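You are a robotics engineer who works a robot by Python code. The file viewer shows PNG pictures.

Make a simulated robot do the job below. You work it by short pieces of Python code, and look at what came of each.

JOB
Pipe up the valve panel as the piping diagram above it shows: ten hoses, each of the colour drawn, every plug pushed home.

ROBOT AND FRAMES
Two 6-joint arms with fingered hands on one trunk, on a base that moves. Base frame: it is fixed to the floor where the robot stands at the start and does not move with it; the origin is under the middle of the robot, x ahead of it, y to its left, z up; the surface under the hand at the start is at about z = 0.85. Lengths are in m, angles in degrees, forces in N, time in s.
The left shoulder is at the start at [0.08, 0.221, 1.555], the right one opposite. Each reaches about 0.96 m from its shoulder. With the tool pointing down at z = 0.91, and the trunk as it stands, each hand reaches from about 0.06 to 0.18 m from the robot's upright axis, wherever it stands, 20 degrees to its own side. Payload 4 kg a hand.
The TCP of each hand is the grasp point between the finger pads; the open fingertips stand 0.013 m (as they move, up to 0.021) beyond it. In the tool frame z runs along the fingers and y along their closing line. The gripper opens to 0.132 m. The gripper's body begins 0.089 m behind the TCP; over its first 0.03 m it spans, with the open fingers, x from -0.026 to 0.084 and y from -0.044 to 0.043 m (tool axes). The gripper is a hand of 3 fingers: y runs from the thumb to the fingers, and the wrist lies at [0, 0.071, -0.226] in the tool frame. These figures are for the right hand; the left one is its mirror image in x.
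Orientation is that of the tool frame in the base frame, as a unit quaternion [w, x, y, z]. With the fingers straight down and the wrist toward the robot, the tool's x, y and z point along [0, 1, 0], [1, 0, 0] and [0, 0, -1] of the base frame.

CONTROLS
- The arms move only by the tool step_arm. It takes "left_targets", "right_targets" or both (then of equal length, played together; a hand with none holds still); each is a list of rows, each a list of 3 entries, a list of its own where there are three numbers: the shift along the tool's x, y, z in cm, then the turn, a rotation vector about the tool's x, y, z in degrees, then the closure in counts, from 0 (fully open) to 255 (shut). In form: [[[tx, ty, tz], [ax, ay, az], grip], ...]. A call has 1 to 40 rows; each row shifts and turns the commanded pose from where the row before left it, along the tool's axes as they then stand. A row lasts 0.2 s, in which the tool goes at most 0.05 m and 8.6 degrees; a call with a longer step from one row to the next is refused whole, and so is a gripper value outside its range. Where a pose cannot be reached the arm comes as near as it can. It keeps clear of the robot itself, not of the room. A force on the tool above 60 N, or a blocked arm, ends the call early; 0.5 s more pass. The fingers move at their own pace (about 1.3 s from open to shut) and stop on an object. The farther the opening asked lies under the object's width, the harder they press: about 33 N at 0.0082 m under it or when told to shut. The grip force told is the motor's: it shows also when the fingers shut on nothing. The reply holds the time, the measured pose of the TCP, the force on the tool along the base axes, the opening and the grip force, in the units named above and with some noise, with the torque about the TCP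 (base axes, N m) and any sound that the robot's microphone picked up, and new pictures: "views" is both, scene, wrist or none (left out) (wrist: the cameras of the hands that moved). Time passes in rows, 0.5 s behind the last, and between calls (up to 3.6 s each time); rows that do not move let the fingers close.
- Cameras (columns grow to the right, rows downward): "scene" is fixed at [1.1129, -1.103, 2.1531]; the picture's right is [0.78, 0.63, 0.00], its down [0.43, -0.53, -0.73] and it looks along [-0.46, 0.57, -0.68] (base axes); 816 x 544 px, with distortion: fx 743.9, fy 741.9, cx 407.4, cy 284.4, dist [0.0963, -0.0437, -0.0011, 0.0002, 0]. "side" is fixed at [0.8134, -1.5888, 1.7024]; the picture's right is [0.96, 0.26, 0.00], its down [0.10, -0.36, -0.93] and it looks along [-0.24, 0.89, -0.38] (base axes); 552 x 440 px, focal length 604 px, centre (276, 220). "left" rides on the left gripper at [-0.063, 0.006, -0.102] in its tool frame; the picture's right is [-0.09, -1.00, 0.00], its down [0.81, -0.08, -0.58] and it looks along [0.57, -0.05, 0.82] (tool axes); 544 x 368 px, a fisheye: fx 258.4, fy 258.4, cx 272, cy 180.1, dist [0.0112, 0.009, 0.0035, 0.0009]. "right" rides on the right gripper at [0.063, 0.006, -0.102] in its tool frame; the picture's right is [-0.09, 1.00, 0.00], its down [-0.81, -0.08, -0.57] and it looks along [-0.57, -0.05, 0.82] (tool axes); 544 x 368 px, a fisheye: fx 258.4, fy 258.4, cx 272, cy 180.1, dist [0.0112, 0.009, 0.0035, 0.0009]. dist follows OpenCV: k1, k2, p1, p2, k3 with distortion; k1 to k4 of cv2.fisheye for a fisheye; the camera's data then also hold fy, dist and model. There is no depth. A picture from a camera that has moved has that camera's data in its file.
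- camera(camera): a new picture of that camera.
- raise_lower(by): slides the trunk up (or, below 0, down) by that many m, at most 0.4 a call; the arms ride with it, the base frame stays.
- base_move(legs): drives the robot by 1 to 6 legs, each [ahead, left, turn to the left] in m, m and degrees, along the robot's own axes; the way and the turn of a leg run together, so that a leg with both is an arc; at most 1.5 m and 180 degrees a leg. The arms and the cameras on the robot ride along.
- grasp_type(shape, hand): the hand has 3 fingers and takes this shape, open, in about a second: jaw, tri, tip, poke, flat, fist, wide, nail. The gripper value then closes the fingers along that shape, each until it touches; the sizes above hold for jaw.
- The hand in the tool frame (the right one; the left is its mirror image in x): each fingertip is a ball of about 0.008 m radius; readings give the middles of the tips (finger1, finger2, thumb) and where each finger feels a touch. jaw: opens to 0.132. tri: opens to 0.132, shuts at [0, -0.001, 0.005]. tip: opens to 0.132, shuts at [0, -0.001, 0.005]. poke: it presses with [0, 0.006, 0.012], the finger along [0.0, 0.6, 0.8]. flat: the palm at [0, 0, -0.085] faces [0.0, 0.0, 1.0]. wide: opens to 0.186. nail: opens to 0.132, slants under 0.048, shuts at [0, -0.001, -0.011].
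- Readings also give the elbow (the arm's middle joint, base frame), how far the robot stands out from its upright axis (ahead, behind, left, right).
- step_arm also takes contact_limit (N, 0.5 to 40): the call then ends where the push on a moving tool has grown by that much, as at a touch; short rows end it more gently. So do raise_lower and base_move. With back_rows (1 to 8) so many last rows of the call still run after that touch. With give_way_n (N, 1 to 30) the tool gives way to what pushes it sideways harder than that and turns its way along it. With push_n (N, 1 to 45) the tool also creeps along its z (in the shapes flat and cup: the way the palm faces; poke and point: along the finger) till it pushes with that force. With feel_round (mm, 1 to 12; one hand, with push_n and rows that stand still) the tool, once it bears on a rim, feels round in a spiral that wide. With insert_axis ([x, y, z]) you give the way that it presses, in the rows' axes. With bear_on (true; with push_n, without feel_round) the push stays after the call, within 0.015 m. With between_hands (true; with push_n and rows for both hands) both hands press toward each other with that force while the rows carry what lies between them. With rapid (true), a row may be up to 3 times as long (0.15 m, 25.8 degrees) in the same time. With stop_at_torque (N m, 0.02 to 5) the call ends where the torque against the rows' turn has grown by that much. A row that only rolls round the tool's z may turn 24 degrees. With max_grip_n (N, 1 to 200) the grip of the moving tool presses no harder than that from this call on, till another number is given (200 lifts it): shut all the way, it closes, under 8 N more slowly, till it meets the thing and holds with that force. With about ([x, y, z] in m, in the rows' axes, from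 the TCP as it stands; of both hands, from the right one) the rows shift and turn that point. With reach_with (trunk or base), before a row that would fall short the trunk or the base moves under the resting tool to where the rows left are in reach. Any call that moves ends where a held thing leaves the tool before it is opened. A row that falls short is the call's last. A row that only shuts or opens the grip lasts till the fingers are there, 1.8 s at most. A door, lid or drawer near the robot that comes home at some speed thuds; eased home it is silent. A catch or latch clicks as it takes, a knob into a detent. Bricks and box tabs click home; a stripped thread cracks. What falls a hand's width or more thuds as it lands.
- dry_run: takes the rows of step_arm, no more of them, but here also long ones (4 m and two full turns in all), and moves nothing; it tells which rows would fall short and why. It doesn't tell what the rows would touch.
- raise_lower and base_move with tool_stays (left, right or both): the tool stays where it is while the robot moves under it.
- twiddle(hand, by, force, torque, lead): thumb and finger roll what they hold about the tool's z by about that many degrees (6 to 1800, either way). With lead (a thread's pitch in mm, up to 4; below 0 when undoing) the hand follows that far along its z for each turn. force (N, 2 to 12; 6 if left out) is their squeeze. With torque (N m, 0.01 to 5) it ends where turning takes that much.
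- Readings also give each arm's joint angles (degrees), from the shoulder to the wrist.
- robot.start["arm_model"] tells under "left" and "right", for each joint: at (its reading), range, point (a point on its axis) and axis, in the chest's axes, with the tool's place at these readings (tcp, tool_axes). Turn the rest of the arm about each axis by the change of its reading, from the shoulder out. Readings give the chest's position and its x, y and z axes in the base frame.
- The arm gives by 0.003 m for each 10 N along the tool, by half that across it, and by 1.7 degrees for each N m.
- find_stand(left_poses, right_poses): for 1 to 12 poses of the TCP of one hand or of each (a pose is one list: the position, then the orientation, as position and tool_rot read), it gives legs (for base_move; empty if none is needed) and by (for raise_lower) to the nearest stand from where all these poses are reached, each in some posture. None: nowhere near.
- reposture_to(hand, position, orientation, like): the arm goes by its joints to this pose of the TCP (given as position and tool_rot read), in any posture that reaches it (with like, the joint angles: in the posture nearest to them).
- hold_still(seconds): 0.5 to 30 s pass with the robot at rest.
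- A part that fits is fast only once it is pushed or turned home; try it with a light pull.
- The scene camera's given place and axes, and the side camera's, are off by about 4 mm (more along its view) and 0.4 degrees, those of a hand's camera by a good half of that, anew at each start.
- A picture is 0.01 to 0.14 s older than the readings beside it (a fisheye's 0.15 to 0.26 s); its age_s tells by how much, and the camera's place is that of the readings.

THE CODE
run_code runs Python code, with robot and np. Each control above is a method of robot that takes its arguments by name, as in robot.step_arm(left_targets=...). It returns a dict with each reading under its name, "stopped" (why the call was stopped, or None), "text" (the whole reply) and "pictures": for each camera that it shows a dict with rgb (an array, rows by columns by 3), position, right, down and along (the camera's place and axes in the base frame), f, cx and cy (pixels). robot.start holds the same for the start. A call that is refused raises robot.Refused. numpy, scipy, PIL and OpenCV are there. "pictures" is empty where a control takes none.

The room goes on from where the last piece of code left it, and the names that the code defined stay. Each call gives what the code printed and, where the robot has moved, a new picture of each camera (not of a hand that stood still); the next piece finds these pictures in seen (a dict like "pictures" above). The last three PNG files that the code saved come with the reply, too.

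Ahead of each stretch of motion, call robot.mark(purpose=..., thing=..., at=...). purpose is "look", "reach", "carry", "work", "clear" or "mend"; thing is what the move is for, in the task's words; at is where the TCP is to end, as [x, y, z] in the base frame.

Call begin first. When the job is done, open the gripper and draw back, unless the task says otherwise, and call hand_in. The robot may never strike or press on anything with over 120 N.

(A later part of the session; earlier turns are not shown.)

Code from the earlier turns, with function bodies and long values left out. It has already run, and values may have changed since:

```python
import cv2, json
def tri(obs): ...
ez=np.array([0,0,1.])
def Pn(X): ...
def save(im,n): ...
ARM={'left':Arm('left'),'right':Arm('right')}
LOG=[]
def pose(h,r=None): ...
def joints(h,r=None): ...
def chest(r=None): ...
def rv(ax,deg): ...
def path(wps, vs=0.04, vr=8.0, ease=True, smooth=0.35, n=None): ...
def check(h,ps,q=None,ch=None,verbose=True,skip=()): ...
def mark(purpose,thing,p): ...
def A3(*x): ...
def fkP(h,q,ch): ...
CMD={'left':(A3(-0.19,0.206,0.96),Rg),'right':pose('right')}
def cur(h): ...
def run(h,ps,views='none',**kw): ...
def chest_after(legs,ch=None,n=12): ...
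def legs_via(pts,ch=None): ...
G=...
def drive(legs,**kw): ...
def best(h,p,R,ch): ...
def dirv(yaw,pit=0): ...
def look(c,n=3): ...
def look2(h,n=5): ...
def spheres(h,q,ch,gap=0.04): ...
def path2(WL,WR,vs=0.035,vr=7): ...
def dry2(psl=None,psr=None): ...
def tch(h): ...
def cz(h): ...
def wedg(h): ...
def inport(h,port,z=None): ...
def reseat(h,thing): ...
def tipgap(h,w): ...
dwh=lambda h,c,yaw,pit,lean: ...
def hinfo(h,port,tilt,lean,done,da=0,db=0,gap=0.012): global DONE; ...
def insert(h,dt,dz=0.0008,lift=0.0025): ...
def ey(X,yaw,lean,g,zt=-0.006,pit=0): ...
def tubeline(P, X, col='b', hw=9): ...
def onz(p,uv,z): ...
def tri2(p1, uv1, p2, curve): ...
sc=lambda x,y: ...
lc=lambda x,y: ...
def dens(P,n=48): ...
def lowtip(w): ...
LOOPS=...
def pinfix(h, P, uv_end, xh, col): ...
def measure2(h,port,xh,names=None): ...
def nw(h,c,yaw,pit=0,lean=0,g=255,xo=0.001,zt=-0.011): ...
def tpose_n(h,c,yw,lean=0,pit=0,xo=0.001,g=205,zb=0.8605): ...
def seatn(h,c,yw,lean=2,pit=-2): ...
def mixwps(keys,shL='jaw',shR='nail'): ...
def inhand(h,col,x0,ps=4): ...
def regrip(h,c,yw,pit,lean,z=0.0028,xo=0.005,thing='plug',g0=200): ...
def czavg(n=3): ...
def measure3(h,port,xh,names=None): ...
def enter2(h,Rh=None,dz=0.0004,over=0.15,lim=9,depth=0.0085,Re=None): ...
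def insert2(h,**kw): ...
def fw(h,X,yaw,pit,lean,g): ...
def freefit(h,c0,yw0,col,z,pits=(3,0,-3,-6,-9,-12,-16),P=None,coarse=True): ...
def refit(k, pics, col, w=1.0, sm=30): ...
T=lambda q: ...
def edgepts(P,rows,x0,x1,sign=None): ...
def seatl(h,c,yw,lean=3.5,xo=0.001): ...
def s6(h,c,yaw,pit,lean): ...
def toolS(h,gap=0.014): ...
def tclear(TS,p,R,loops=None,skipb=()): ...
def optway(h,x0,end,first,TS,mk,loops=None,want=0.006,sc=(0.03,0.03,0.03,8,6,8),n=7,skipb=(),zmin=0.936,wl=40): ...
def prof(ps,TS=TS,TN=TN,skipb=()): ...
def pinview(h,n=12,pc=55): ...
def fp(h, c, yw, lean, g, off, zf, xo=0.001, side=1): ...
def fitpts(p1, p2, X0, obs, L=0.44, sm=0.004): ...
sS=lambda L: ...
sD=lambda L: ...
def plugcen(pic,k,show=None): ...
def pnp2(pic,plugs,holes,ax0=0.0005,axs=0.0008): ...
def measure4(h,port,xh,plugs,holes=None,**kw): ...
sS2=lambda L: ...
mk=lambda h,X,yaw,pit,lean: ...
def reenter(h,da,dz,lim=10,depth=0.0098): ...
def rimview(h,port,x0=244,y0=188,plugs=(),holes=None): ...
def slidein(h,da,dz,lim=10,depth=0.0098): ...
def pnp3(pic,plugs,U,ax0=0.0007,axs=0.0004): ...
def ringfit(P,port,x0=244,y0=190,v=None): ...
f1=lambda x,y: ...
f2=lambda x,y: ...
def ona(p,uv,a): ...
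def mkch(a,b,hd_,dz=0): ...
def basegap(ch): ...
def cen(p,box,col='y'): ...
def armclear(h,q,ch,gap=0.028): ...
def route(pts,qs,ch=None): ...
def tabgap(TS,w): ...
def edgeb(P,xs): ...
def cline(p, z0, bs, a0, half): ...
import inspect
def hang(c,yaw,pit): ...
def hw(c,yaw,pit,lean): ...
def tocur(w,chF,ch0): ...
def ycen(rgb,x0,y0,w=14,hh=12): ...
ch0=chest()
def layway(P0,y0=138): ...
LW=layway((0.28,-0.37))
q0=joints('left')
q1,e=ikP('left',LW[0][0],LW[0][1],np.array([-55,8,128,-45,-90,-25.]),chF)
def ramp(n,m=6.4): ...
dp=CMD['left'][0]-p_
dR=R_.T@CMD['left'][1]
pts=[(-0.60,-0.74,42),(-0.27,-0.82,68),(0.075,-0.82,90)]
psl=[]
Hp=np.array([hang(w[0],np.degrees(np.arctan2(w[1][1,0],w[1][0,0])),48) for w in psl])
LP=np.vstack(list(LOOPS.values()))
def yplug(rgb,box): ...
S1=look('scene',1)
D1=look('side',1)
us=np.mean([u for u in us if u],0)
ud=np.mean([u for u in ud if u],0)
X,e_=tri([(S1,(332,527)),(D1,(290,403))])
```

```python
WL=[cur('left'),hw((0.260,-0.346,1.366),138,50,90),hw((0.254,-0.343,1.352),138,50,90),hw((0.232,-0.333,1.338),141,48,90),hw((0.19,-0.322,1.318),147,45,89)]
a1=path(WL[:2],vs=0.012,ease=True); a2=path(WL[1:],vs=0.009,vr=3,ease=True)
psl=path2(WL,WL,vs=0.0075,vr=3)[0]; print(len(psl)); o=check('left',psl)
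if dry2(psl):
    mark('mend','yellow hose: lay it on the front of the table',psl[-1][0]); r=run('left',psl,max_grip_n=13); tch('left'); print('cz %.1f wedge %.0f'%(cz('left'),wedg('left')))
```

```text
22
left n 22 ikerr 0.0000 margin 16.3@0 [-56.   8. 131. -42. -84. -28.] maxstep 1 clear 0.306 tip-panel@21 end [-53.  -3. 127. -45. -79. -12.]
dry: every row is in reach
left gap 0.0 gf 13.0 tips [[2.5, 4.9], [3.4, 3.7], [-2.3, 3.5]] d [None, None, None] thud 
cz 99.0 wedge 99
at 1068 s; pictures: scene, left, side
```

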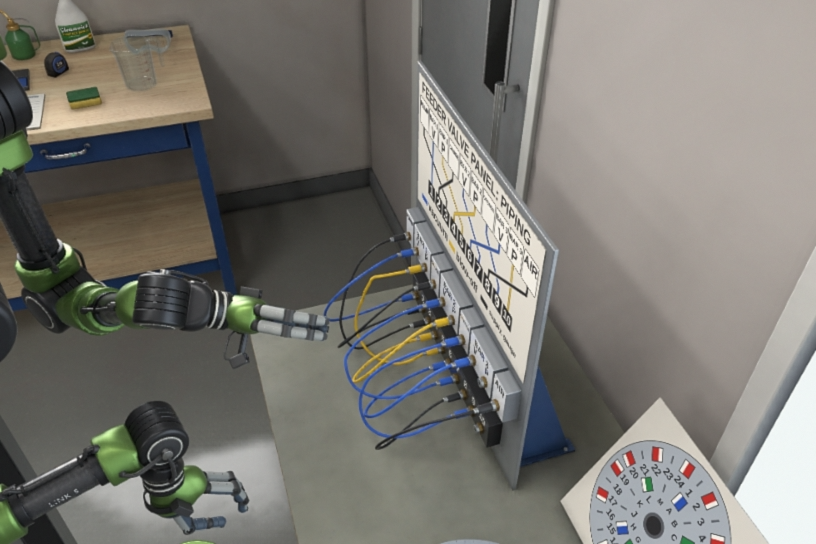

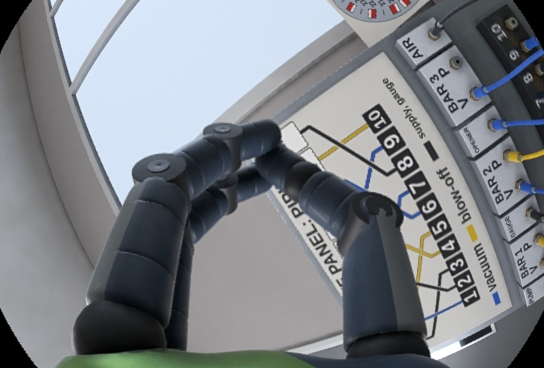

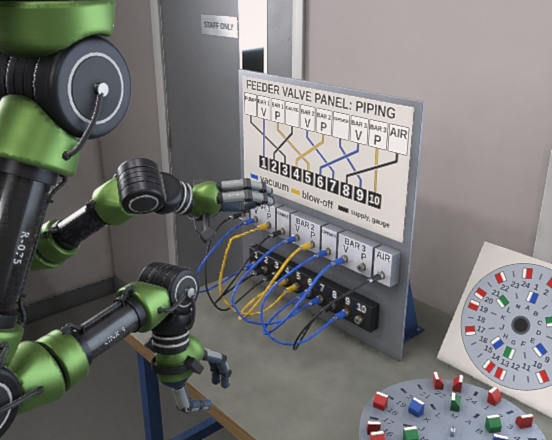

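```python
Pr=look2('right',4); save(cv2.resize(G(Pr['rgb'],0.8),None,fx=3,fy=3,interpolation=cv2.INTER_CUBIC),'a.png'); print(r['text'])
```

```text
clock: 1067.2
left_position: [0.5124, -0.5682, 1.3168]
left_tool_rot: [0.123, 0.581, 0.408, 0.694]
left_contact_force: [0.6, -1.5, -0.9]
left_moment: [-0.03, 0.02, 0.01]
left_finger_gap: 0.0
left_grasp_force: 13.0
left_shape: jaw
left_fingertips: [[-0.0125, 0.0025, 0.0049], [0.0121, 0.0034, 0.0037], [-0.0007, -0.0023, 0.0035]]
left_joint angles: [-54.1, -3.1, 0.0, 127.2, -45.7, -79.1, -10.7]
left_elbow: [0.0252, -0.7291, 1.211]
right_position: [0.4711, -0.7761, 1.0191]
right_tool_rot: [0.105, 0.175, 0.943, 0.264]
right_contact_force: [-0.7, -0.6, -0.3]
right_moment: [0.02, 0.0, 0.05]
right_finger_gap: 0.0267
right_grasp_force: 0.2
right_shape: jaw
right_fingertips: [[0.012, 0.0222, 0.0046], [-0.0119, 0.0221, 0.005], [-0.0005, -0.0234, 0.0037]]
right_joint angles: [-14.7, -37.0, 0.0, 130.7, -5.4, -101.8, 4.7]
right_elbow: [0.3194, -1.1502, 1.2625]
left joints allow a turn about the tool's z of: [130.0, -200.0]
trunk travel left (down, up): [-0.838, 0.002]
robot x, y, heading: [0.1513, -0.9131, 57.7]
stands out: [0.505, 0.29, 0.32, 0.333]
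chest position: [0.151, -0.9137, 1.5848]
chest axes: [[0.537, 0.8436, -0.0003], [-0.8436, 0.537, 0.0004], [0.0004, 0.0, 1.0]]
heard: thud
at 1071 s; pictures: a.png
```

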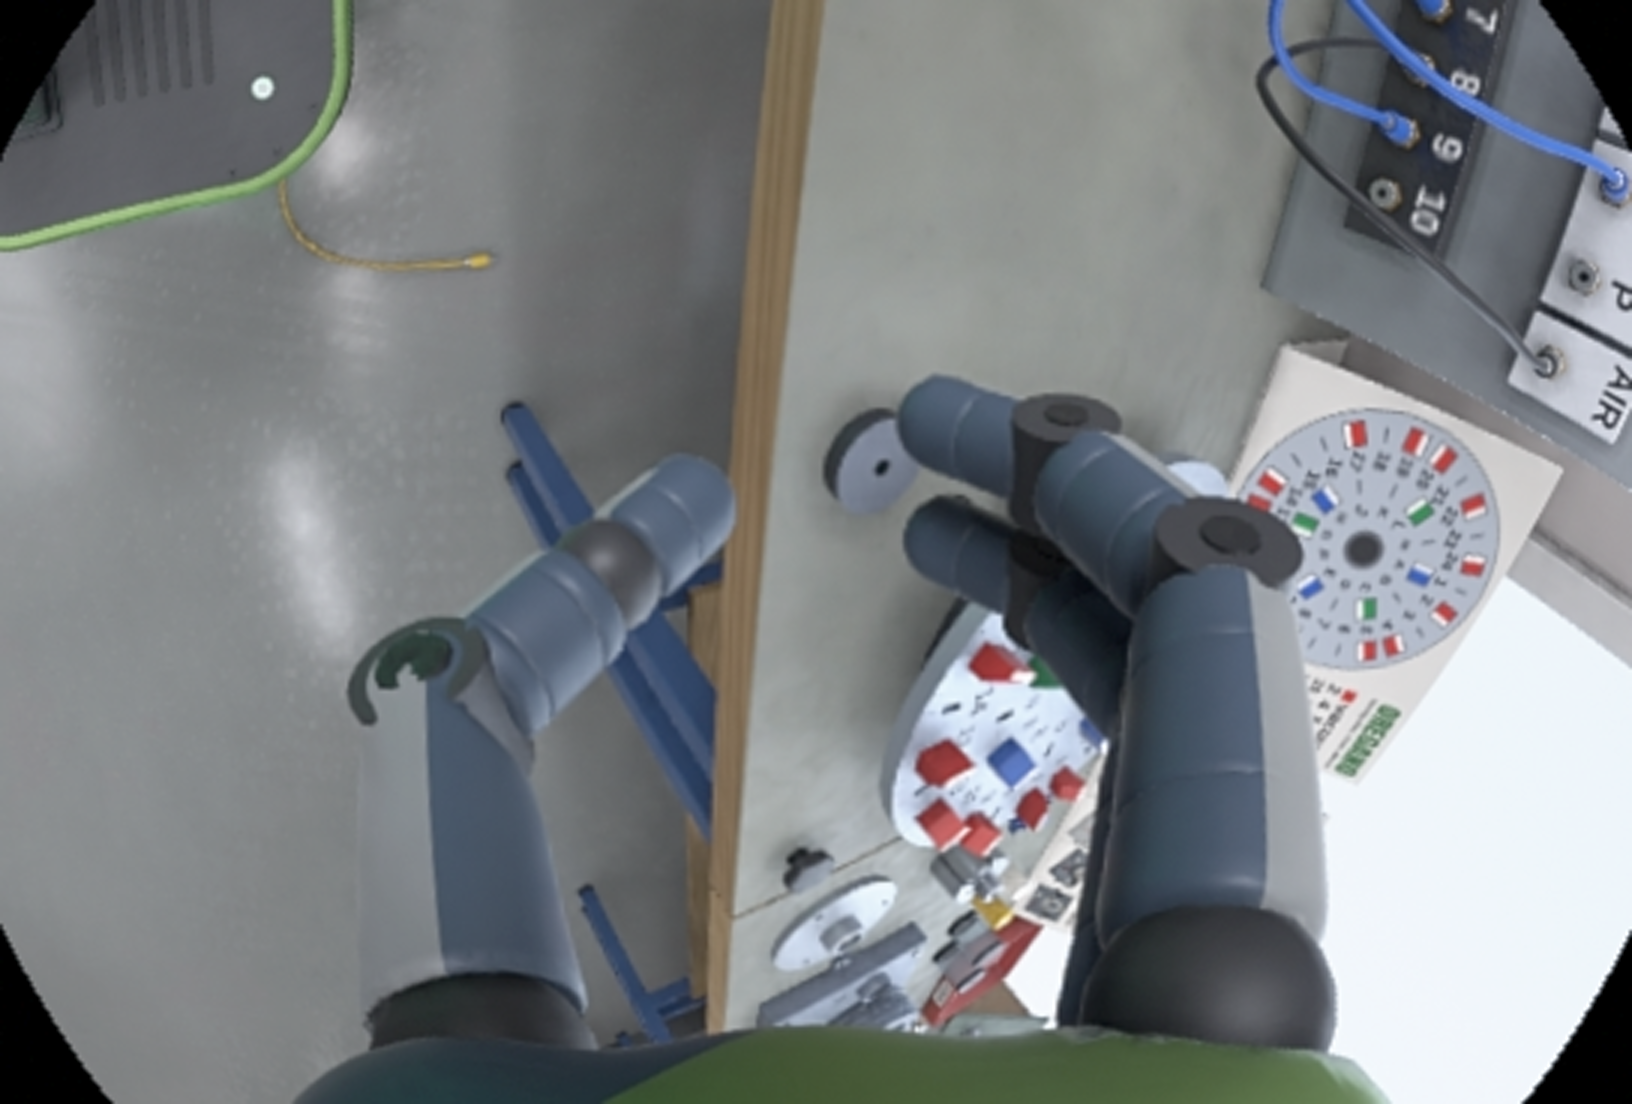

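```python
for px in((480,261),(440,265),(380,267),(340,260),(305,240),(287,210),(282,182)): print(px,onz(Pr,(px[0]/3-1/3,px[1]/3-1/3),0.004))
print('base rim',[np.round(onz(Pr,(x/3,y/3),0.25),2).tolist() for x,y in((350,20),(340,110),(280,175),(150,215),(10,245))])
print('cam',Pn(Pr['position']),chest()[0])
print('leg',onz(Pr,(513/3,408/3),0.0),onz(Pr,(513/3,465/3),0.0))
save(cv2.resize(G(Pr['rgb'][30:120,70:190],0.8),None,fx=10,fy=10,interpolation=cv2.INTER_CUBIC),'a.png')
```

```text
(480, 261) [ 0.4857 -0.4008  0.004 ]
(440, 265) [ 0.4833 -0.4586  0.004 ]
(380, 267) [ 0.4728 -0.5432  0.004 ]
(340, 260) [ 0.4536 -0.5974  0.004 ]
(305, 240) [ 0.418  -0.6417  0.004 ]
(287, 210) [ 0.3739 -0.6611  0.004 ]
(282, 182) [ 0.3362 -0.6638  0.004 ]
base rim [[0.15, -0.57, 0.25], [0.24, -0.58, 0.25], [0.3, -0.65, 0.25], [0.31, -0.79, 0.25], [0.31, -0.94, 0.25]]
cam [ 0.2009 -0.5862  1.1043] [ 0.0732 -0.8114  1.5848]
leg [ 0.7288 -0.3635  0.    ] [ 0.8292 -0.3722  0.    ]
at 1071 s; pictures: a.png
```

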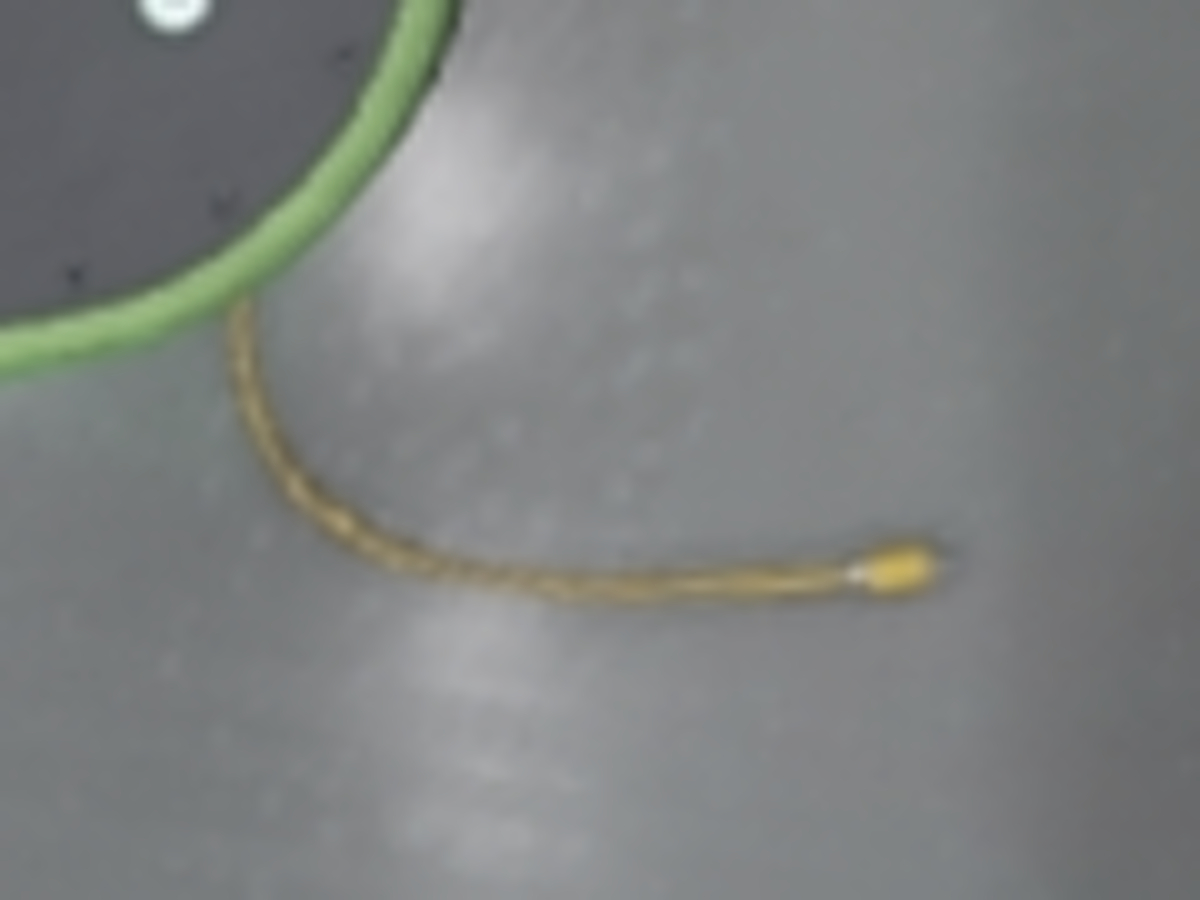

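```python
print(len(LOG))
prev=None
for i,l in enumerate(LOG):
    s=(l.get('left_shape'),l.get('right_shape'))
    if s!=prev: print(i,l.get('clock'),s); prev=s
key=[k for k in LOG[-1] if 'trunk' in k or 'chest' in k]; print(key)
for i in range(1,len(LOG)):
    try:
        dz=LOG[i]['chest_position'][2]-LOG[i-1]['chest_position'][2]
    except Exception:
        dz=LOG[i]['chest position'][2]-LOG[i-1]['chest position'][2]
    if abs(dz)>0.03: print('trunk',i,round(dz,3),round(LOG[i]['clock']-LOG[i-1]['clock'],1))
```

```text
370
0 5.0 ('jaw', 'jaw')
7 22.3 ('nail', 'jaw')
56 175.6 ('jaw', 'jaw')
234 639.7 ('jaw', 'nail')
244 664.5 ('jaw', 'jaw')
259 704.4 ('jaw', 'nail')
268 729.7 ('jaw', 'jaw')
['trunk travel left (down, up)', 'chest position', 'chest axes']
at 1071 s; pictures: none, as the robot has not moved
```

```python
def show(i,h):
    l=LOG[i]; p,R=pose(h,l); t=l.get(h+'_touch'); T=np.array(l[h+'_fingertips'])*1000
    print(i,l['clock'],np.round(p,3),'zax',np.round(R[:,2],2),'gap %.1f gf %.1f'%(l[h+'_finger_gap']*1000,l[h+'_grasp_force']),'Fz',l[h+'_contact_force'][2],np.round(T).astype(int).tolist(),None if not t else [None if x is None else np.round(np.array(x)*1000).astype(int).tolist() for x in t],l.get('heard') or '',(l['stopped'] or '')[:40])
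for i in range(7,57): show(i,'left')
```

```text
7 22.3 [-0.112  0.215  1.342] zax [ 0.46  0.11 -0.88] gap 130.7 gf 0.1 Fz 0.4 [[-12, 65, 10], [11, 65, 8], [0, -67, 7]] None  
8 25.7 [-0.205  0.252  0.888] zax [ 0.  0. -1.] gap 27.1 gf 0.0 Fz -1.0 [[-13, 22, -10], [12, 21, -12], [0, -23, -12]] None  
9 27.1 [-0.206  0.253  0.86 ] zax [ 0. -0. -1.] gap 27.1 gf 0.1 Fz -0.8 [[-13, 22, -10], [12, 21, -12], [0, -23, -12]] None  
10 29.4 [-0.205  0.254  0.848] zax [ 0. -0. -1.] gap 27.4 gf 0.1 Fz 1.0 [[-13, 22, -10], [12, 21, -12], [0, -23, -12]] [None, None, [-2, -22, 0]]  stopped in row 9 (left hand): the force 
11 30.3 [-0.201  0.253  0.849] zax [ 0.  0. -1.] gap 25.6 gf 0.0 Fz 2.1 [[-13, 22, -10], [12, 21, -12], [0, -22, -12]] [None, None, [0, -21, -1]]  
12 32.9 [-0.2    0.254  0.846] zax [ 0.01 -0.   -1.  ] gap 11.5 gf 8.1 Fz 3.7 [[-12, 12, -11], [12, 13, -11], [0, -14, -13]] [[-10, 7, -12], [9, 7, -11], [-1, -8, -10]]  
13 34.3 [-0.201  0.251  0.87 ] zax [ 0. -0. -1.] gap 11.5 gf 8.5 Fz -0.1 [[-12, 12, -11], [12, 13, -11], [0, -14, -13]] [[-11, 7, -12], [9, 7, -11], [0, -7, -12]]  
14 37.3 [-0.191  0.241  0.949] zax [ 0. -0. -1.] gap 11.5 gf 8.1 Fz 0.3 [[-12, 12, -11], [12, 13, -11], [0, -14, -13]] [[-11, 7, -12], [10, 6, -10], [0, -7, -13]]  
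15 45.3 [-0.191  0.241  0.949] zax [ 0. -0. -1.] gap 11.5 gf 7.4 Fz -0.5 [[-12, 12, -11], [12, 13, -11], [0, -14, -13]] [[-11, 7, -12], [9, 7, -11], [0, -7, -13]]  
16 48.8 [-0.176  0.244  1.119] zax [ 0.14  0.07 -0.99] gap 8.0 gf 9.8 Fz -0.1 [[-12, 12, -11], [12, 7, -13], [0, -11, -14]] [[-8, 7, -12], None, [-3, -5, -13]]  
17 54.6 [-0.176  0.244  1.119] zax [ 0.14  0.07 -0.99] gap 1.9 gf 12.1 Fz -0.3 [[-12, 13, -11], [12, 3, -13], [0, -10, -12]] [[-9, 7, -10], None, [-2, -5, -12]]  
18 59.5 [-0.378  0.198  1.119] zax [ 0.14  0.07 -0.99] gap 1.8 gf 12.3 Fz -0.2 [[-13, 10, -10], [12, 3, -13], [0, -11, -11]] [[-10, 7, -9], None, [-3, -6, -13]]  
19 68.4 [-0.386 -0.246  1.12 ] zax [ 0.15 -0.03 -0.99] gap 1.8 gf 11.7 Fz -0.4 [[-13, 10, -10], [12, 3, -13], [0, -11, -11]] [[-10, 7, -9], None, [-3, -5, -12]]  
20 80.5 [-0.367 -0.245  1.385] zax [ 0.58 -0.04 -0.81] gap 1.8 gf 12.3 Fz -1.4 [[-13, 10, -10], [12, 3, -13], [0, -11, -11]] [[-10, 7, -9], None, [-3, -5, -12]]  
21 87.5 [-0.106 -0.256  1.385] zax [ 0.58 -0.04 -0.81] gap 3.7 gf 5.1 Fz -0.1 [[-13, 10, -10], [12, 6, -13], [0, -12, -13]] [[-11, 6, -11], None, [-4, -6, -12]]  
22 89.6 [-0.097 -0.255  1.385] zax [ 0.58 -0.04 -0.81] gap 0.0 gf 8.1 Fz -0.3 [[-12, 5, -11], [12, 5, -11], [1, -5, -15]] None thud stopped in row 4 (left hand): the held t
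23 95.3 [-0.246 -0.156  1.062] zax [-0.01  0.07 -1.  ] gap 35.8 gf 0.1 Fz 0.0 [[-12, 27, -10], [12, 26, -12], [0, -27, -12]] None  
24 102.9 [-0.21  -0.251  1.062] zax [-0.08 -0.01 -1.  ] gap 35.8 gf 0.0 Fz -0.1 [[-12, 27, -10], [12, 26, -12], [0, -27, -12]] None  
25 106.0 [-0.4   -0.35   0.996] zax [ 0.03 -0.17 -0.99] gap 35.8 gf 0.0 Fz 1.1 [[-12, 27, -10], [12, 26, -12], [0, -27, -12]] None  
26 107.2 [-0.4   -0.35   0.996] zax [ 0.04 -0.17 -0.99] gap 35.8 gf 0.0 Fz 0.1 [[-12, 27, -10], [12, 26, -12], [0, -27, -12]] None  
27 108.8 [-0.4   -0.349  0.993] zax [ 0.04 -0.17 -0.99] gap 35.8 gf 0.1 Fz 0.0 [[-12, 27, -10], [12, 26, -12], [0, -27, -12]] None  stopped in row 6 (right hand): the force
28 111.3 [-0.4   -0.35   0.994] zax [ 0.03 -0.17 -0.99] gap 35.8 gf 0.2 Fz 1.0 [[-12, 27, -10], [12, 26, -12], [0, -27, -12]] None  
29 113.6 [-0.4   -0.35   0.994] zax [ 0.03 -0.17 -0.99] gap 35.8 gf 0.1 Fz -0.4 [[-12, 27, -10], [12, 26, -12], [0, -27, -12]] None  stopped in row 8 (right hand): the force
30 116.8 [-0.4   -0.35   0.994] zax [ 0.04 -0.17 -0.99] gap 35.8 gf 0.1 Fz 0.0 [[-12, 27, -10], [12, 26, -12], [0, -27, -12]] None  
31 118.6 [-0.4   -0.35   0.994] zax [ 0.04 -0.17 -0.99] gap 35.8 gf 0.0 Fz -0.8 [[-12, 27, -10], [12, 26, -12], [0, -27, -12]] None  
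32 119.5 [-0.4   -0.35   0.994] zax [ 0.03 -0.17 -0.99] gap 35.8 gf 0.1 Fz -0.2 [[-12, 27, -10], [12, 26, -12], [0, -27, -12]] None  
33 121.6 [-0.4   -0.349  0.994] zax [ 0.03 -0.17 -0.99] gap 35.8 gf 0.1 Fz -0.1 [[-12, 27, -10], [12, 26, -12], [0, -27, -12]] None  
34 123.1 [-0.4   -0.35   0.994] zax [ 0.04 -0.17 -0.99] gap 35.8 gf 0.1 Fz 0.9 [[-12, 27, -10], [12, 26, -12], [0, -27, -12]] None  
35 124.7 [-0.4   -0.349  0.994] zax [ 0.03 -0.17 -0.99] gap 35.8 gf 0.1 Fz 0.2 [[-12, 27, -10], [12, 26, -12], [0, -27, -12]] None  stopped in row 6 (right hand): the force
36 126.0 [-0.4   -0.35   0.994] zax [ 0.03 -0.17 -0.99] gap 35.8 gf 0.0 Fz 0.9 [[-12, 27, -10], [12, 26, -12], [0, -27, -12]] None  
37 127.9 [-0.4   -0.35   0.994] zax [ 0.03 -0.17 -0.99] gap 35.8 gf 0.0 Fz -0.1 [[-12, 27, -10], [12, 26, -12], [0, -27, -12]] None  
38 129.7 [-0.4   -0.35   0.994] zax [ 0.04 -0.17 -0.99] gap 35.8 gf 0.1 Fz -0.1 [[-12, 27, -10], [12, 26, -12], [0, -27, -12]] None  
39 136.9 [-0.398 -0.351  0.994] zax [ 0.03 -0.17 -0.99] gap 35.8 gf 0.1 Fz 0.5 [[-12, 27, -10], [12, 26, -12], [0, -27, -12]] None  
40 138.9 [-0.398 -0.35   0.994] zax [ 0.03 -0.17 -0.99] gap 35.8 gf 0.0 Fz -0.2 [[-12, 27, -10], [12, 26, -12], [0, -27, -12]] None  
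41 142.4 [-0.398 -0.35   0.994] zax [ 0.03 -0.17 -0.99] gap 35.8 gf 0.0 Fz -0.5 [[-12, 27, -10], [12, 26, -12], [0, -27, -12]] None  
42 143.6 [-0.399 -0.35   1.024] zax [ 0.03 -0.17 -0.99] gap 35.8 gf 0.1 Fz -0.8 [[-12, 27, -10], [12, 26, -12], [0, -27, -12]] None  
43 146.6 [-0.32  -0.16   0.879] zax [-0.05  0.07 -1.  ] gap 30.1 gf 0.1 Fz -1.4 [[-11, 24, -11], [12, 23, -11], [0, -24, -12]] None  
44 148.4 [-0.319 -0.158  0.85 ] zax [-0.09  0.07 -0.99] gap 29.2 gf 0.1 Fz 0.2 [[-12, 22, -12], [11, 22, -11], [0, -24, -12]] [None, None, [-4, -23, -1]]  
45 151.4 [-0.318 -0.159  0.849] zax [-0.09  0.07 -0.99] gap 11.0 gf 8.2 Fz 2.2 [[-12, 13, -11], [12, 12, -10], [0, -13, -12]] [[-11, 7, -12], [10, 7, -8], [0, -7, -12]]  
46 152.7 [-0.319 -0.163  0.873] zax [-0.09  0.07 -0.99] gap 10.9 gf 8.1 Fz -0.4 [[-12, 13, -11], [12, 12, -10], [0, -13, -12]] [[-11, 6, -12], [11, 8, -10], [0, -8, -11]]  
47 156.6 [-0.141 -0.095  1.064] zax [ 0.34  0.1  -0.94] gap 8.6 gf 8.6 Fz -0.8 [[-12, 12, -11], [12, 12, -12], [0, -13, -12]] [[-11, 6, -5], [10, 6, -6], [0, -6, -10]]  
48 158.1 [-0.141 -0.067  1.068] zax [ 0.34  0.08 -0.94] gap 8.6 gf 7.9 Fz 0.3 [[-12, 12, -11], [12, 12, -12], [0, -13, -12]] [[-11, 6, -5], [10, 6, -6], [1, -6, -10]]  
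49 160.1 [-0.142 -0.06   1.068] zax [ 0.34  0.08 -0.94] gap 8.3 gf 8.1 Fz -0.8 [[-12, 10, -12], [12, 12, -12], [-1, -11, -13]] [[-7, 6, -5], [9, 6, -6], [1, -7, -9]]  stopped in row 8 (left hand): the force 
50 162.5 [-0.143 -0.057  1.07 ] zax [ 0.34  0.02 -0.94] gap 3.2 gf 14.2 Fz -0.1 [[-12, 4, -14], [12, 11, -10], [0, -10, -14]] [None, [9, 7, -4], [5, -7, -2]]  
51 166.5 [-0.143 -0.057  1.07 ] zax [ 0.34  0.02 -0.94] gap 0.8 gf 14.0 Fz 0.8 [[-11, 2, -14], [12, 11, -10], [0, -11, -12]] [None, [8, 7, -4], [4, -7, -3]]  
52 168.1 [-0.143 -0.057  1.07 ] zax [ 0.34  0.02 -0.94] gap 0.8 gf 13.8 Fz -0.5 [[-11, 2, -14], [12, 11, -10], [0, -11, -12]] [None, [8, 7, -4], [5, -7, -3]]  
53 169.5 [-0.143 -0.057  1.07 ] zax [ 0.34  0.02 -0.94] gap 0.8 gf 14.1 Fz 0.1 [[-11, 2, -14], [12, 11, -10], [0, -11, -12]] [None, [8, 7, -4], [4, -7, -4]]  
54 170.6 [-0.143 -0.057  1.07 ] zax [ 0.34  0.02 -0.94] gap 0.0 gf 13.8 Fz 0.6 [[-11, 2, -14], [12, 11, -10], [0, -10, -10]] [None, [8, 7, -4], [3, -7, -3]]  
55 174.7 [-0.168 -0.105  1.115] zax [ 0.42  0.08 -0.9 ] gap 43.8 gf 0.0 Fz 0.6 [[-11, 30, -11], [11, 30, -10], [0, -31, -12]] None  
56 175.6 [-0.167 -0.105  1.115] zax [ 0.42  0.08 -0.9 ] gap 128.5 gf 0.0 Fz -0.2 [[-12, 70, 6], [12, 71, 6], [0, -74, 4]] None
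at 1071 s; pictures: none, as the robot has not moved
```

```python
for i in list(range(234,245))+list(range(259,269)): show(i,'right')
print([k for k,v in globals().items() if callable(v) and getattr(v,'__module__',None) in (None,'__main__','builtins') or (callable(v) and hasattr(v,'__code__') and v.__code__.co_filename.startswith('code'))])
```

```text
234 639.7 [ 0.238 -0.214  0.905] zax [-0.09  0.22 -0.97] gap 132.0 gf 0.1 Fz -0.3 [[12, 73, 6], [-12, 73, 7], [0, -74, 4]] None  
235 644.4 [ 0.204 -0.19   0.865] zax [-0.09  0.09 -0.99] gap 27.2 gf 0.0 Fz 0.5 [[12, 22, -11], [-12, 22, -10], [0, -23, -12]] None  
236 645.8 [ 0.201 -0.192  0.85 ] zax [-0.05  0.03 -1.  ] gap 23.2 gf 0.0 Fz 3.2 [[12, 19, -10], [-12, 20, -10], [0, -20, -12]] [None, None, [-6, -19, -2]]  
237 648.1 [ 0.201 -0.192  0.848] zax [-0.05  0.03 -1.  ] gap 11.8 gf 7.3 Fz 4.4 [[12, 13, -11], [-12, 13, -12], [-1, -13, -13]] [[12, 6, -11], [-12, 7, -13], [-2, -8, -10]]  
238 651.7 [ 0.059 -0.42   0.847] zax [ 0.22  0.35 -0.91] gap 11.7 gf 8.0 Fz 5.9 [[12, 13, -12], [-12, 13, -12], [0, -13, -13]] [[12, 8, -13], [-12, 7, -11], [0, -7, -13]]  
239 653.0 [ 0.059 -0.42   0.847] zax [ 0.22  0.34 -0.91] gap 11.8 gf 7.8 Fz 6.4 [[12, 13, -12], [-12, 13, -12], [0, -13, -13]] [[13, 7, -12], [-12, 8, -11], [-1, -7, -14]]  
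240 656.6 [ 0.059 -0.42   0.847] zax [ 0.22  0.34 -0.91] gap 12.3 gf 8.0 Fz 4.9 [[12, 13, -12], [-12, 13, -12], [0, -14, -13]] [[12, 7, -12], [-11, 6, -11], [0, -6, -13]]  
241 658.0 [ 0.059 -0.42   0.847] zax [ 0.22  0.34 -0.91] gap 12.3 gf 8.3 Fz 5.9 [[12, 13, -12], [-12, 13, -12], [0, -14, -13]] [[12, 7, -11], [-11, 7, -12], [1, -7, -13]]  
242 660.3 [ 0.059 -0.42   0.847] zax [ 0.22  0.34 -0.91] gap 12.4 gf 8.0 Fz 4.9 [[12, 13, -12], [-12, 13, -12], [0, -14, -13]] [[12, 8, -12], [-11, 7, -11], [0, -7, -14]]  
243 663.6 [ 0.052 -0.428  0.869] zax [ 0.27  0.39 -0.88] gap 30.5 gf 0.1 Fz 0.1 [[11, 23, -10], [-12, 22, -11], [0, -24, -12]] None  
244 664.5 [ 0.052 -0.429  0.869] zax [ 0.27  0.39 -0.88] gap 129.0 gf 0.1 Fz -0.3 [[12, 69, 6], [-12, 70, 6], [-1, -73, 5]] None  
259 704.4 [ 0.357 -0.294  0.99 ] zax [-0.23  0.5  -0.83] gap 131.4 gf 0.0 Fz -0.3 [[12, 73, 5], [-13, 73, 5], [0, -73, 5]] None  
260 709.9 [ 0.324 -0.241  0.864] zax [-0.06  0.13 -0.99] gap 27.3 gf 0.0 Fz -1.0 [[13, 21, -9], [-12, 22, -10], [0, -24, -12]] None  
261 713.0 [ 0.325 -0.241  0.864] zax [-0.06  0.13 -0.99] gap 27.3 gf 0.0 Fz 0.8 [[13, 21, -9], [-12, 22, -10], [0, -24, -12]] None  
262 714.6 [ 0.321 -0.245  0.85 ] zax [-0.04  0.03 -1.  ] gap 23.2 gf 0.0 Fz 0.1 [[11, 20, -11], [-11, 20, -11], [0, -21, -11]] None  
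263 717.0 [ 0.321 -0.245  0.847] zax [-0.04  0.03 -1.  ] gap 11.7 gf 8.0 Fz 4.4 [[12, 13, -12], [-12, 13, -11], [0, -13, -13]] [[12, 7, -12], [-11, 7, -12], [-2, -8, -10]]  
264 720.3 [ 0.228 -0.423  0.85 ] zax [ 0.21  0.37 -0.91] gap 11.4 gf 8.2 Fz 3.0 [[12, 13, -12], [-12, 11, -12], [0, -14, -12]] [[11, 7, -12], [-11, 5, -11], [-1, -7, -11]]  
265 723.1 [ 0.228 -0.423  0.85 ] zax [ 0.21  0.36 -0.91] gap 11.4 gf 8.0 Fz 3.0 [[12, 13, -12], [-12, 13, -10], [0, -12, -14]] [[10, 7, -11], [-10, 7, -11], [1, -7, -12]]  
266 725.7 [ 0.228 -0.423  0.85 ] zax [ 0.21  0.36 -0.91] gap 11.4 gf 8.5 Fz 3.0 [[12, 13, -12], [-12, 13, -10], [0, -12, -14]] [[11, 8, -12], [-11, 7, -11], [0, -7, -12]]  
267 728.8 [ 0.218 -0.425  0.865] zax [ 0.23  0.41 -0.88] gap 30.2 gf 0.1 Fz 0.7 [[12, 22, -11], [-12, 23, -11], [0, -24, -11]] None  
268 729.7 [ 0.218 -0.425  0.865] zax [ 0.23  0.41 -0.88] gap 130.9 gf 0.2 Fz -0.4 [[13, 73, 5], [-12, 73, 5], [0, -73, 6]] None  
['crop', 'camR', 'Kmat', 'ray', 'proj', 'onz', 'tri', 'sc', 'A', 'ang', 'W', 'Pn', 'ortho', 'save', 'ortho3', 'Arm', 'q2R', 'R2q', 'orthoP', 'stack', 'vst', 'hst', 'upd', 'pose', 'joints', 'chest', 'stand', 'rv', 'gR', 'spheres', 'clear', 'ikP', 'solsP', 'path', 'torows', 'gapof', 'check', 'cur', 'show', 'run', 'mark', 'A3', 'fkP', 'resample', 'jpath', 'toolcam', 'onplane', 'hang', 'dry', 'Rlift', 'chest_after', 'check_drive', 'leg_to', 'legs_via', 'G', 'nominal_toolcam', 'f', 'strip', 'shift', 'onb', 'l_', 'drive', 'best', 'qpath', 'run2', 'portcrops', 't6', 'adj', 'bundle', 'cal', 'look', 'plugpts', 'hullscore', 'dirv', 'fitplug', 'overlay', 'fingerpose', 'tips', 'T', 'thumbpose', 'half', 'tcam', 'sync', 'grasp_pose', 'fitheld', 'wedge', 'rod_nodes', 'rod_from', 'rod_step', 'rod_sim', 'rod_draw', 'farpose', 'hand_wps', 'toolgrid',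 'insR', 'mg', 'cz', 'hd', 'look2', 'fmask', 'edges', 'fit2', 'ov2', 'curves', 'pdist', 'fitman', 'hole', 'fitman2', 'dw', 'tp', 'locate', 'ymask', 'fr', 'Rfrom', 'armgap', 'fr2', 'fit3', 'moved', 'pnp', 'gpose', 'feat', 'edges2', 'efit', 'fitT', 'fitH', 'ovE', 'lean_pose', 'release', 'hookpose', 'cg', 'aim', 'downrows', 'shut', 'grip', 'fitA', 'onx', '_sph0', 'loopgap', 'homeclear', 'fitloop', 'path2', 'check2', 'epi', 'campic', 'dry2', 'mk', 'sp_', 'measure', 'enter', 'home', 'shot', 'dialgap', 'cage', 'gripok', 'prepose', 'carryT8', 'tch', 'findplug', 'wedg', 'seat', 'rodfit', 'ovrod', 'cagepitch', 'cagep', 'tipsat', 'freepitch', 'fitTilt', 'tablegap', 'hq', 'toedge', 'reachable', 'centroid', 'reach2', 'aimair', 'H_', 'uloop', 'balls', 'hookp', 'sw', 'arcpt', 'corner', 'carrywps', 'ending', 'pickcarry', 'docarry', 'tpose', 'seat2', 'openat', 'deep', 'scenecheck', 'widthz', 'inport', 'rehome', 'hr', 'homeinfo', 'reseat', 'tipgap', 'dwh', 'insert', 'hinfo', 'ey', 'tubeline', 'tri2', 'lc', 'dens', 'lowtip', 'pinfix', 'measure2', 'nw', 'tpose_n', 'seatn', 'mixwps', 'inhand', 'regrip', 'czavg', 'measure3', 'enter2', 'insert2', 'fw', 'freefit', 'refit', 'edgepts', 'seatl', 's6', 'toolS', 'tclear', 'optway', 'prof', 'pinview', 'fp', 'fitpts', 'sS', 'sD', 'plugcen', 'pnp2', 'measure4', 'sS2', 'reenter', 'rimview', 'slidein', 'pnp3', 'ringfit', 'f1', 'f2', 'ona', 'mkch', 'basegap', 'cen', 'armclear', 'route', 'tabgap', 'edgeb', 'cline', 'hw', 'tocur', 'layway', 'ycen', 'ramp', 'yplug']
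at 1071 s; pictures: none, as the robot has not moved
```

```python
mark('mend','yellow hose on the floor: back the base off it',pose('right')[0]+A3(0,-0.22,0)); r=drive([[-0.22,0,0]]); print(r['stopped'],chest()[0])
Pr=look2('right',4); save(cv2.resize(G(Pr['rgb'][0:180,60:300],0.8),None,fx=6,fy=6,interpolation=cv2.INTER_CUBIC),'a.png')
```

```text
None [ 0.0742 -1.0319  1.5844]
at 1077 s; pictures: scene, right, left, side, a.png
```

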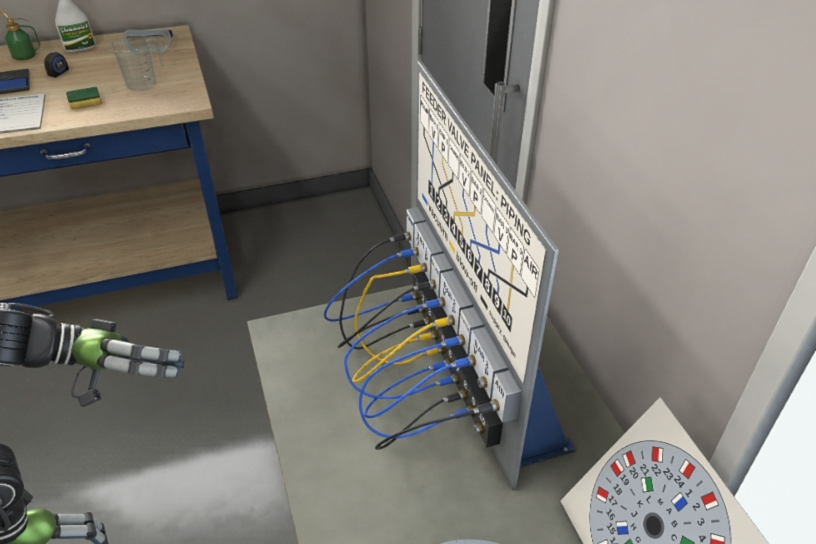

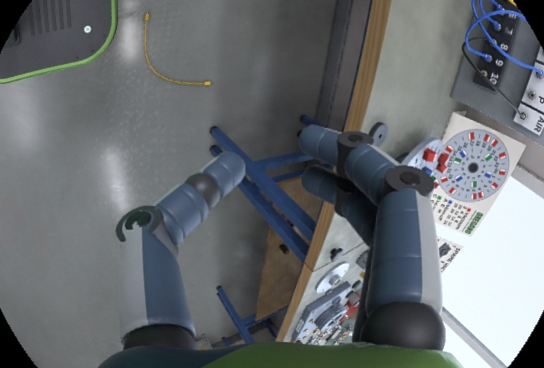

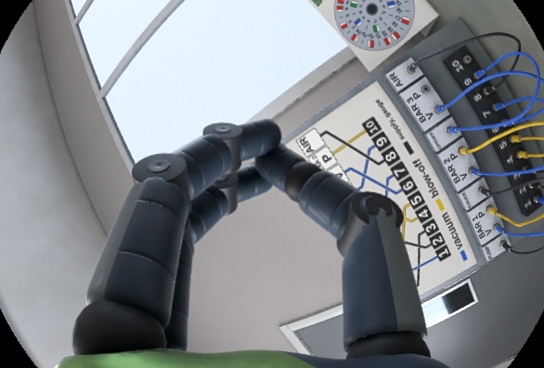

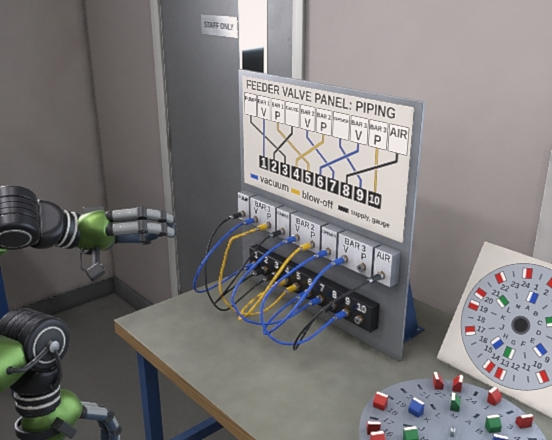

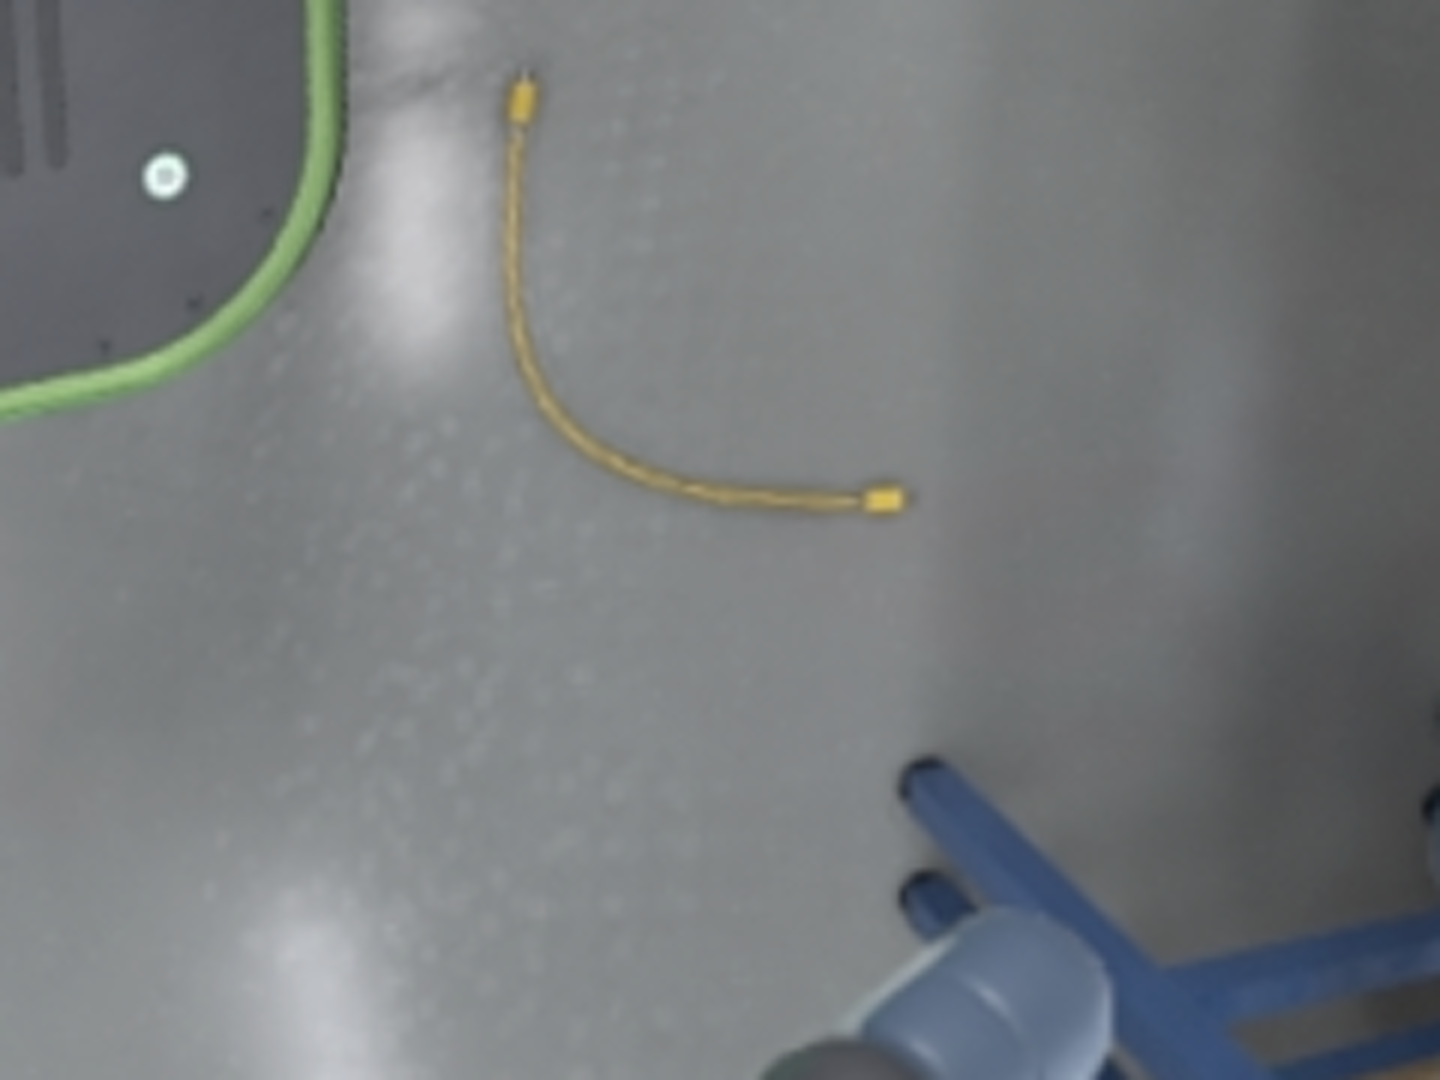

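```python
pts_=[(522,102),(514,170),(512,260),(522,345),(560,420),(630,470),(720,494),(810,500),(883,500)]
FH=np.array([onz(Pr,((x+0.5)/6-0.5+60,(y+0.5)/6-0.5),0.005) for x,y in pts_]); print(FH,np.linalg.norm(np.diff(FH,axis=0),axis=1).sum())
cB=FH[0].copy(); cA=FH[-1].copy(); yB=np.degrees(np.arctan2(*(FH[0]-FH[1])[[1,0]])); yA=np.degrees(np.arctan2(*(FH[-1]-FH[-2])[[1,0]])); print(yB,yA,np.linalg.norm(cA-cB))
cA[2]=cB[2]=0.007
mid=(cA+cB)/2
for hd_ in(100,115,130):
  for dist in(0.44,0.48):
    for dz in(-0.72,-0.79):
        cc=mid-dirv(hd_,0)*dist; chX=mkch(cc[0],cc[1],hd_,dz); out=[]
        for h,c,y in(('left',cB,yB),('right',cA,yA)):
            w=nw(h,c,y,0,2); q=best(h,w[0],w[1],chX); out.append(None if q is None else (round(ARM[h].margin(q)),np.round(q).astype(int).tolist()))
        rel=(FH-chX[0])@chX[1]; print(hd_,dist,dz,np.round(cc[:2],3),'hose min ahead %.3f'%rel[:,0].min(),out)
```

```text
[[ 0.1906 -0.6696  0.005 ]
 [ 0.2355 -0.675   0.005 ]
 [ 0.2959 -0.6774  0.005 ]
 [ 0.3544 -0.6725  0.005 ]
 [ 0.4097 -0.6484  0.005 ]
 [ 0.4515 -0.6002  0.005 ]
 [ 0.477  -0.5346  0.005 ]
 [ 0.4891 -0.4661  0.005 ]
 [ 0.4947 -0.4086  0.005 ]] 0.48630278716213843
173.10636814005525 84.43057405902861 0.40073700635310194
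100 0.44 -0.72 [ 0.419 -0.972] hose min ahead 0.307 [(12, [-12, 21, 14, -3, -72, -3]), None]
100 0.44 -0.79 [ 0.419 -0.972] hose min ahead 0.307 [(16, [-12, 2, 60, -3, -99, -4]), None]
100 0.48 -0.72 [ 0.426 -1.012] hose min ahead 0.347 [None, None]
100 0.48 -0.79 [ 0.426 -1.012] hose min ahead 0.347 [(18, [-11, 9, 51, -4, -97, -5]), None]
115 0.44 -0.72 [ 0.529 -0.938] hose min ahead 0.313 [None, None]
115 0.44 -0.79 [ 0.529 -0.938] hose min ahead 0.313 [(20, [-10, 9, 51, -13, -95, -19]), None]
115 0.48 -0.72 [ 0.545 -0.974] hose min ahead 0.353 [None, None]
115 0.48 -0.79 [ 0.545 -0.974] hose min ahead 0.353 [(24, [-9, 17, 38, -14, -91, -19]), None]
130 0.44 -0.72 [ 0.625 -0.876] hose min ahead 0.313 [None, None]
130 0.44 -0.79 [ 0.625 -0.876] hose min ahead 0.313 [(28, [-10, 18, 37, -22, -87, -30]), (28, [-9, 20, 34, -21, -87, -28])]
130 0.48 -0.72 [ 0.651 -0.907] hose min ahead 0.353 [None, None]
130 0.48 -0.79 [ 0.651 -0.907] hose min ahead 0.353 [None, None]
at 1077 s; pictures: none, as the robot has not moved
```

```python
chP=mkch(0.613,-0.862,130); chLo=mkch(0.613,-0.862,130,-0.795); ch0=chest()
def relw(h,ch,x,y,z,yaw,pit,lean,g=255):
    hd_=np.degrees(np.arctan2(ch[1][1,0],ch[1][0,0])); c=A3(ch[0][0],ch[0][1],0)+rv(ez,hd_)@A3(x,y,z); w=nw(h,c,hd_+yaw,pit,lean); return (w[0],w[1],g)
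def basegap_arm(h,q,ch):
    S,N=spheres(h,q,ch,0.03); v=(S[:,:3]-A3(ch[0][0],ch[0][1],0))@ch[1]
    dxy=np.hypot(np.maximum(0,np.maximum(v[:,0]-0.13,-0.18-v[:,0])),np.maximum(0,np.abs(v[:,1])-0.128))-0.11
    d=np.hypot(np.maximum(0,dxy),np.maximum(0,S[:,2]-0.27))-S[:,3]; return round(float(d.min()),3),N[d.argmin()]
def tabgap_arm(h,q,ch):
    S,N=spheres(h,q,ch,0.03); d=np.hypot(np.maximum(0,-0.423-S[:,1]),np.maximum(0,np.maximum(0.70-S[:,2],S[:,2]-0.85)))-S[:,3]; return round(float(d.min()),3),N[d.argmin()]
print((cB-chP[0])@chP[1],(cA-chP[0])@chP[1])
dn={'left':relw('left',ch0,0.345,0.2,0.99,62,5,22,196),'right':relw('right',ch0,0.32,-0.195,0.99,-68,5,24,196)}
qd={h:best(h,dn[h][0],dn[h][1],ch0) for h in dn}
for h in dn:
    print(h,np.round(qd[h]),ARM[h].margin(qd[h]),basegap_arm(h,qd[h],chLo),min(tabgap_arm(h,qd[h],mkch(0.613,-0.862,130,dz)) for dz in np.arange(0,-0.8,-0.03)))
for h,c,y in(('left',cB,yB),('right',cA,yA)):
    w=nw(h,c,y,0,2); q=best(h,w[0],w[1],chLo); print(h,np.round(q),basegap_arm(h,q,chLo),tabgap_arm(h,q,chLo))
pts=[(0.36,-1.02,104),(0.56,-0.93,122),(0.613,-0.862,130)]
legs=legs_via(pts,ch0); C=chest_after(legs,ch0); FD=dens(FH) if 0 else np.array([FH[i]+(FH[i+1]-FH[i])*u for i in range(len(FH)-1) for u in(0,.33,.67)])
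def hosegap(c):
    v=(FD-A3(c[0][0],c[0][1],0))@c[1]; return (np.hypot(np.maximum(0,np.maximum(v[:,0]-0.13,-0.18-v[:,0])),np.maximum(0,np.abs(v[:,1])-0.128))-0.11).min()
print(np.round([hosegap(c) for c in C[::3]+[C[-1]]],3),np.round(legs,2))
```

```text
[ 0.4189  0.1999 -1.578 ] [ 0.4234 -0.2008 -1.578 ]
left [  -8.  -20.  116.  -11. -111.  -22.] 4.444224403651475 (0.026, 'cam') (0.252, 'wrist')
right [  -9.  -25.  119.   -9. -108.  -14.] 6.639732705002402 (0.006, 'cam') (0.032, 'wrist')
left [-10.  13.  46. -22. -91. -31.] (0.025, 'fore') (0.418, 'elbow')
right [ -9.  14.  44. -21. -91. -29.] (0.03, 'fore') (0.132, 'shoulder')
[0.116 0.108 0.103 0.098 0.096 0.091 0.087 0.081 0.076 0.07  0.064 0.058 0.054] [[-0.02 -0.29 13.72]
 [ 0.   -0.22 18.  ]
 [ 0.02 -0.08  8.  ]]
at 1077 s; pictures: none, as the robot has not moved
```

```python
for h,opts in(('right',[(0.335,-0.18,1.0,-80,5,28),(0.345,-0.17,1.0,-80,5,28),(0.35,-0.16,1.01,-75,8,30),(0.34,-0.17,1.02,-85,10,32),(0.345,-0.18,1.0,-90,25,30)]),('left',[(0.36,0.2,1.0,70,5,26),(0.37,0.22,1.0,65,5,26),(0.36,0.27,1.0,90,25,30)])):
    for o_ in opts:
        w=relw(h,ch0,*o_,196); q=best(h,w[0],w[1],ch0)
        print(h,o_,np.round(q),round(ARM[h].margin(q),1),basegap_arm(h,q,chLo),min(tabgap_arm(h,q,mkch(0.613,-0.862,130,dz)) for dz in np.arange(0,-0.8,-0.03)))
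```

```text
right (0.335, -0.18, 1.0, -80, 5, 28) [ -14.  -24.  120.   -4. -108.    3.] 7.2 (0.018, 'hand') (0.032, 'finger')
right (0.345, -0.17, 1.0, -80, 5, 28) [ -16.  -22.  118.   -4. -109.    5.] 6.4 (0.023, 'hand') (0.03, 'finger')
right (0.35, -0.16, 1.01, -75, 8, 30) [ -20.  -23.  120.   -7. -108.    4.] 7.2 (0.026, 'hand') (0.035, 'finger')
right (0.34, -0.17, 1.02, -85, 10, 32) [ -22.  -24.  122.   -7. -108.   16.] 6.6 (0.019, 'hand') (0.034, 'finger')
right (0.345, -0.18, 1.0, -90, 25, 30) [ -31.  -19.  112.  -17. -115.   29.] 0.2 (0.01, 'hand') (0.023, 'tip')
left (0.36, 0.2, 1.0, 70, 5, 26) [  -7.  -20.  117.   -8. -109.  -14.] 5.5 (0.044, 'cam') (0.249, 'finger')
left (0.37, 0.22, 1.0, 65, 5, 26) [  -2.  -19.  116.  -10. -108.  -25.] 6.9 (0.052, 'cam') (0.255, 'finger')
left (0.36, 0.27, 1.0, 90, 25, 30) [ -11.  -21.  114.  -23. -107.    9.] 7.9 (0.052, 'hand') (0.252, 'wrist')
at 1077 s; pictures: none, as the robot has not moved
```

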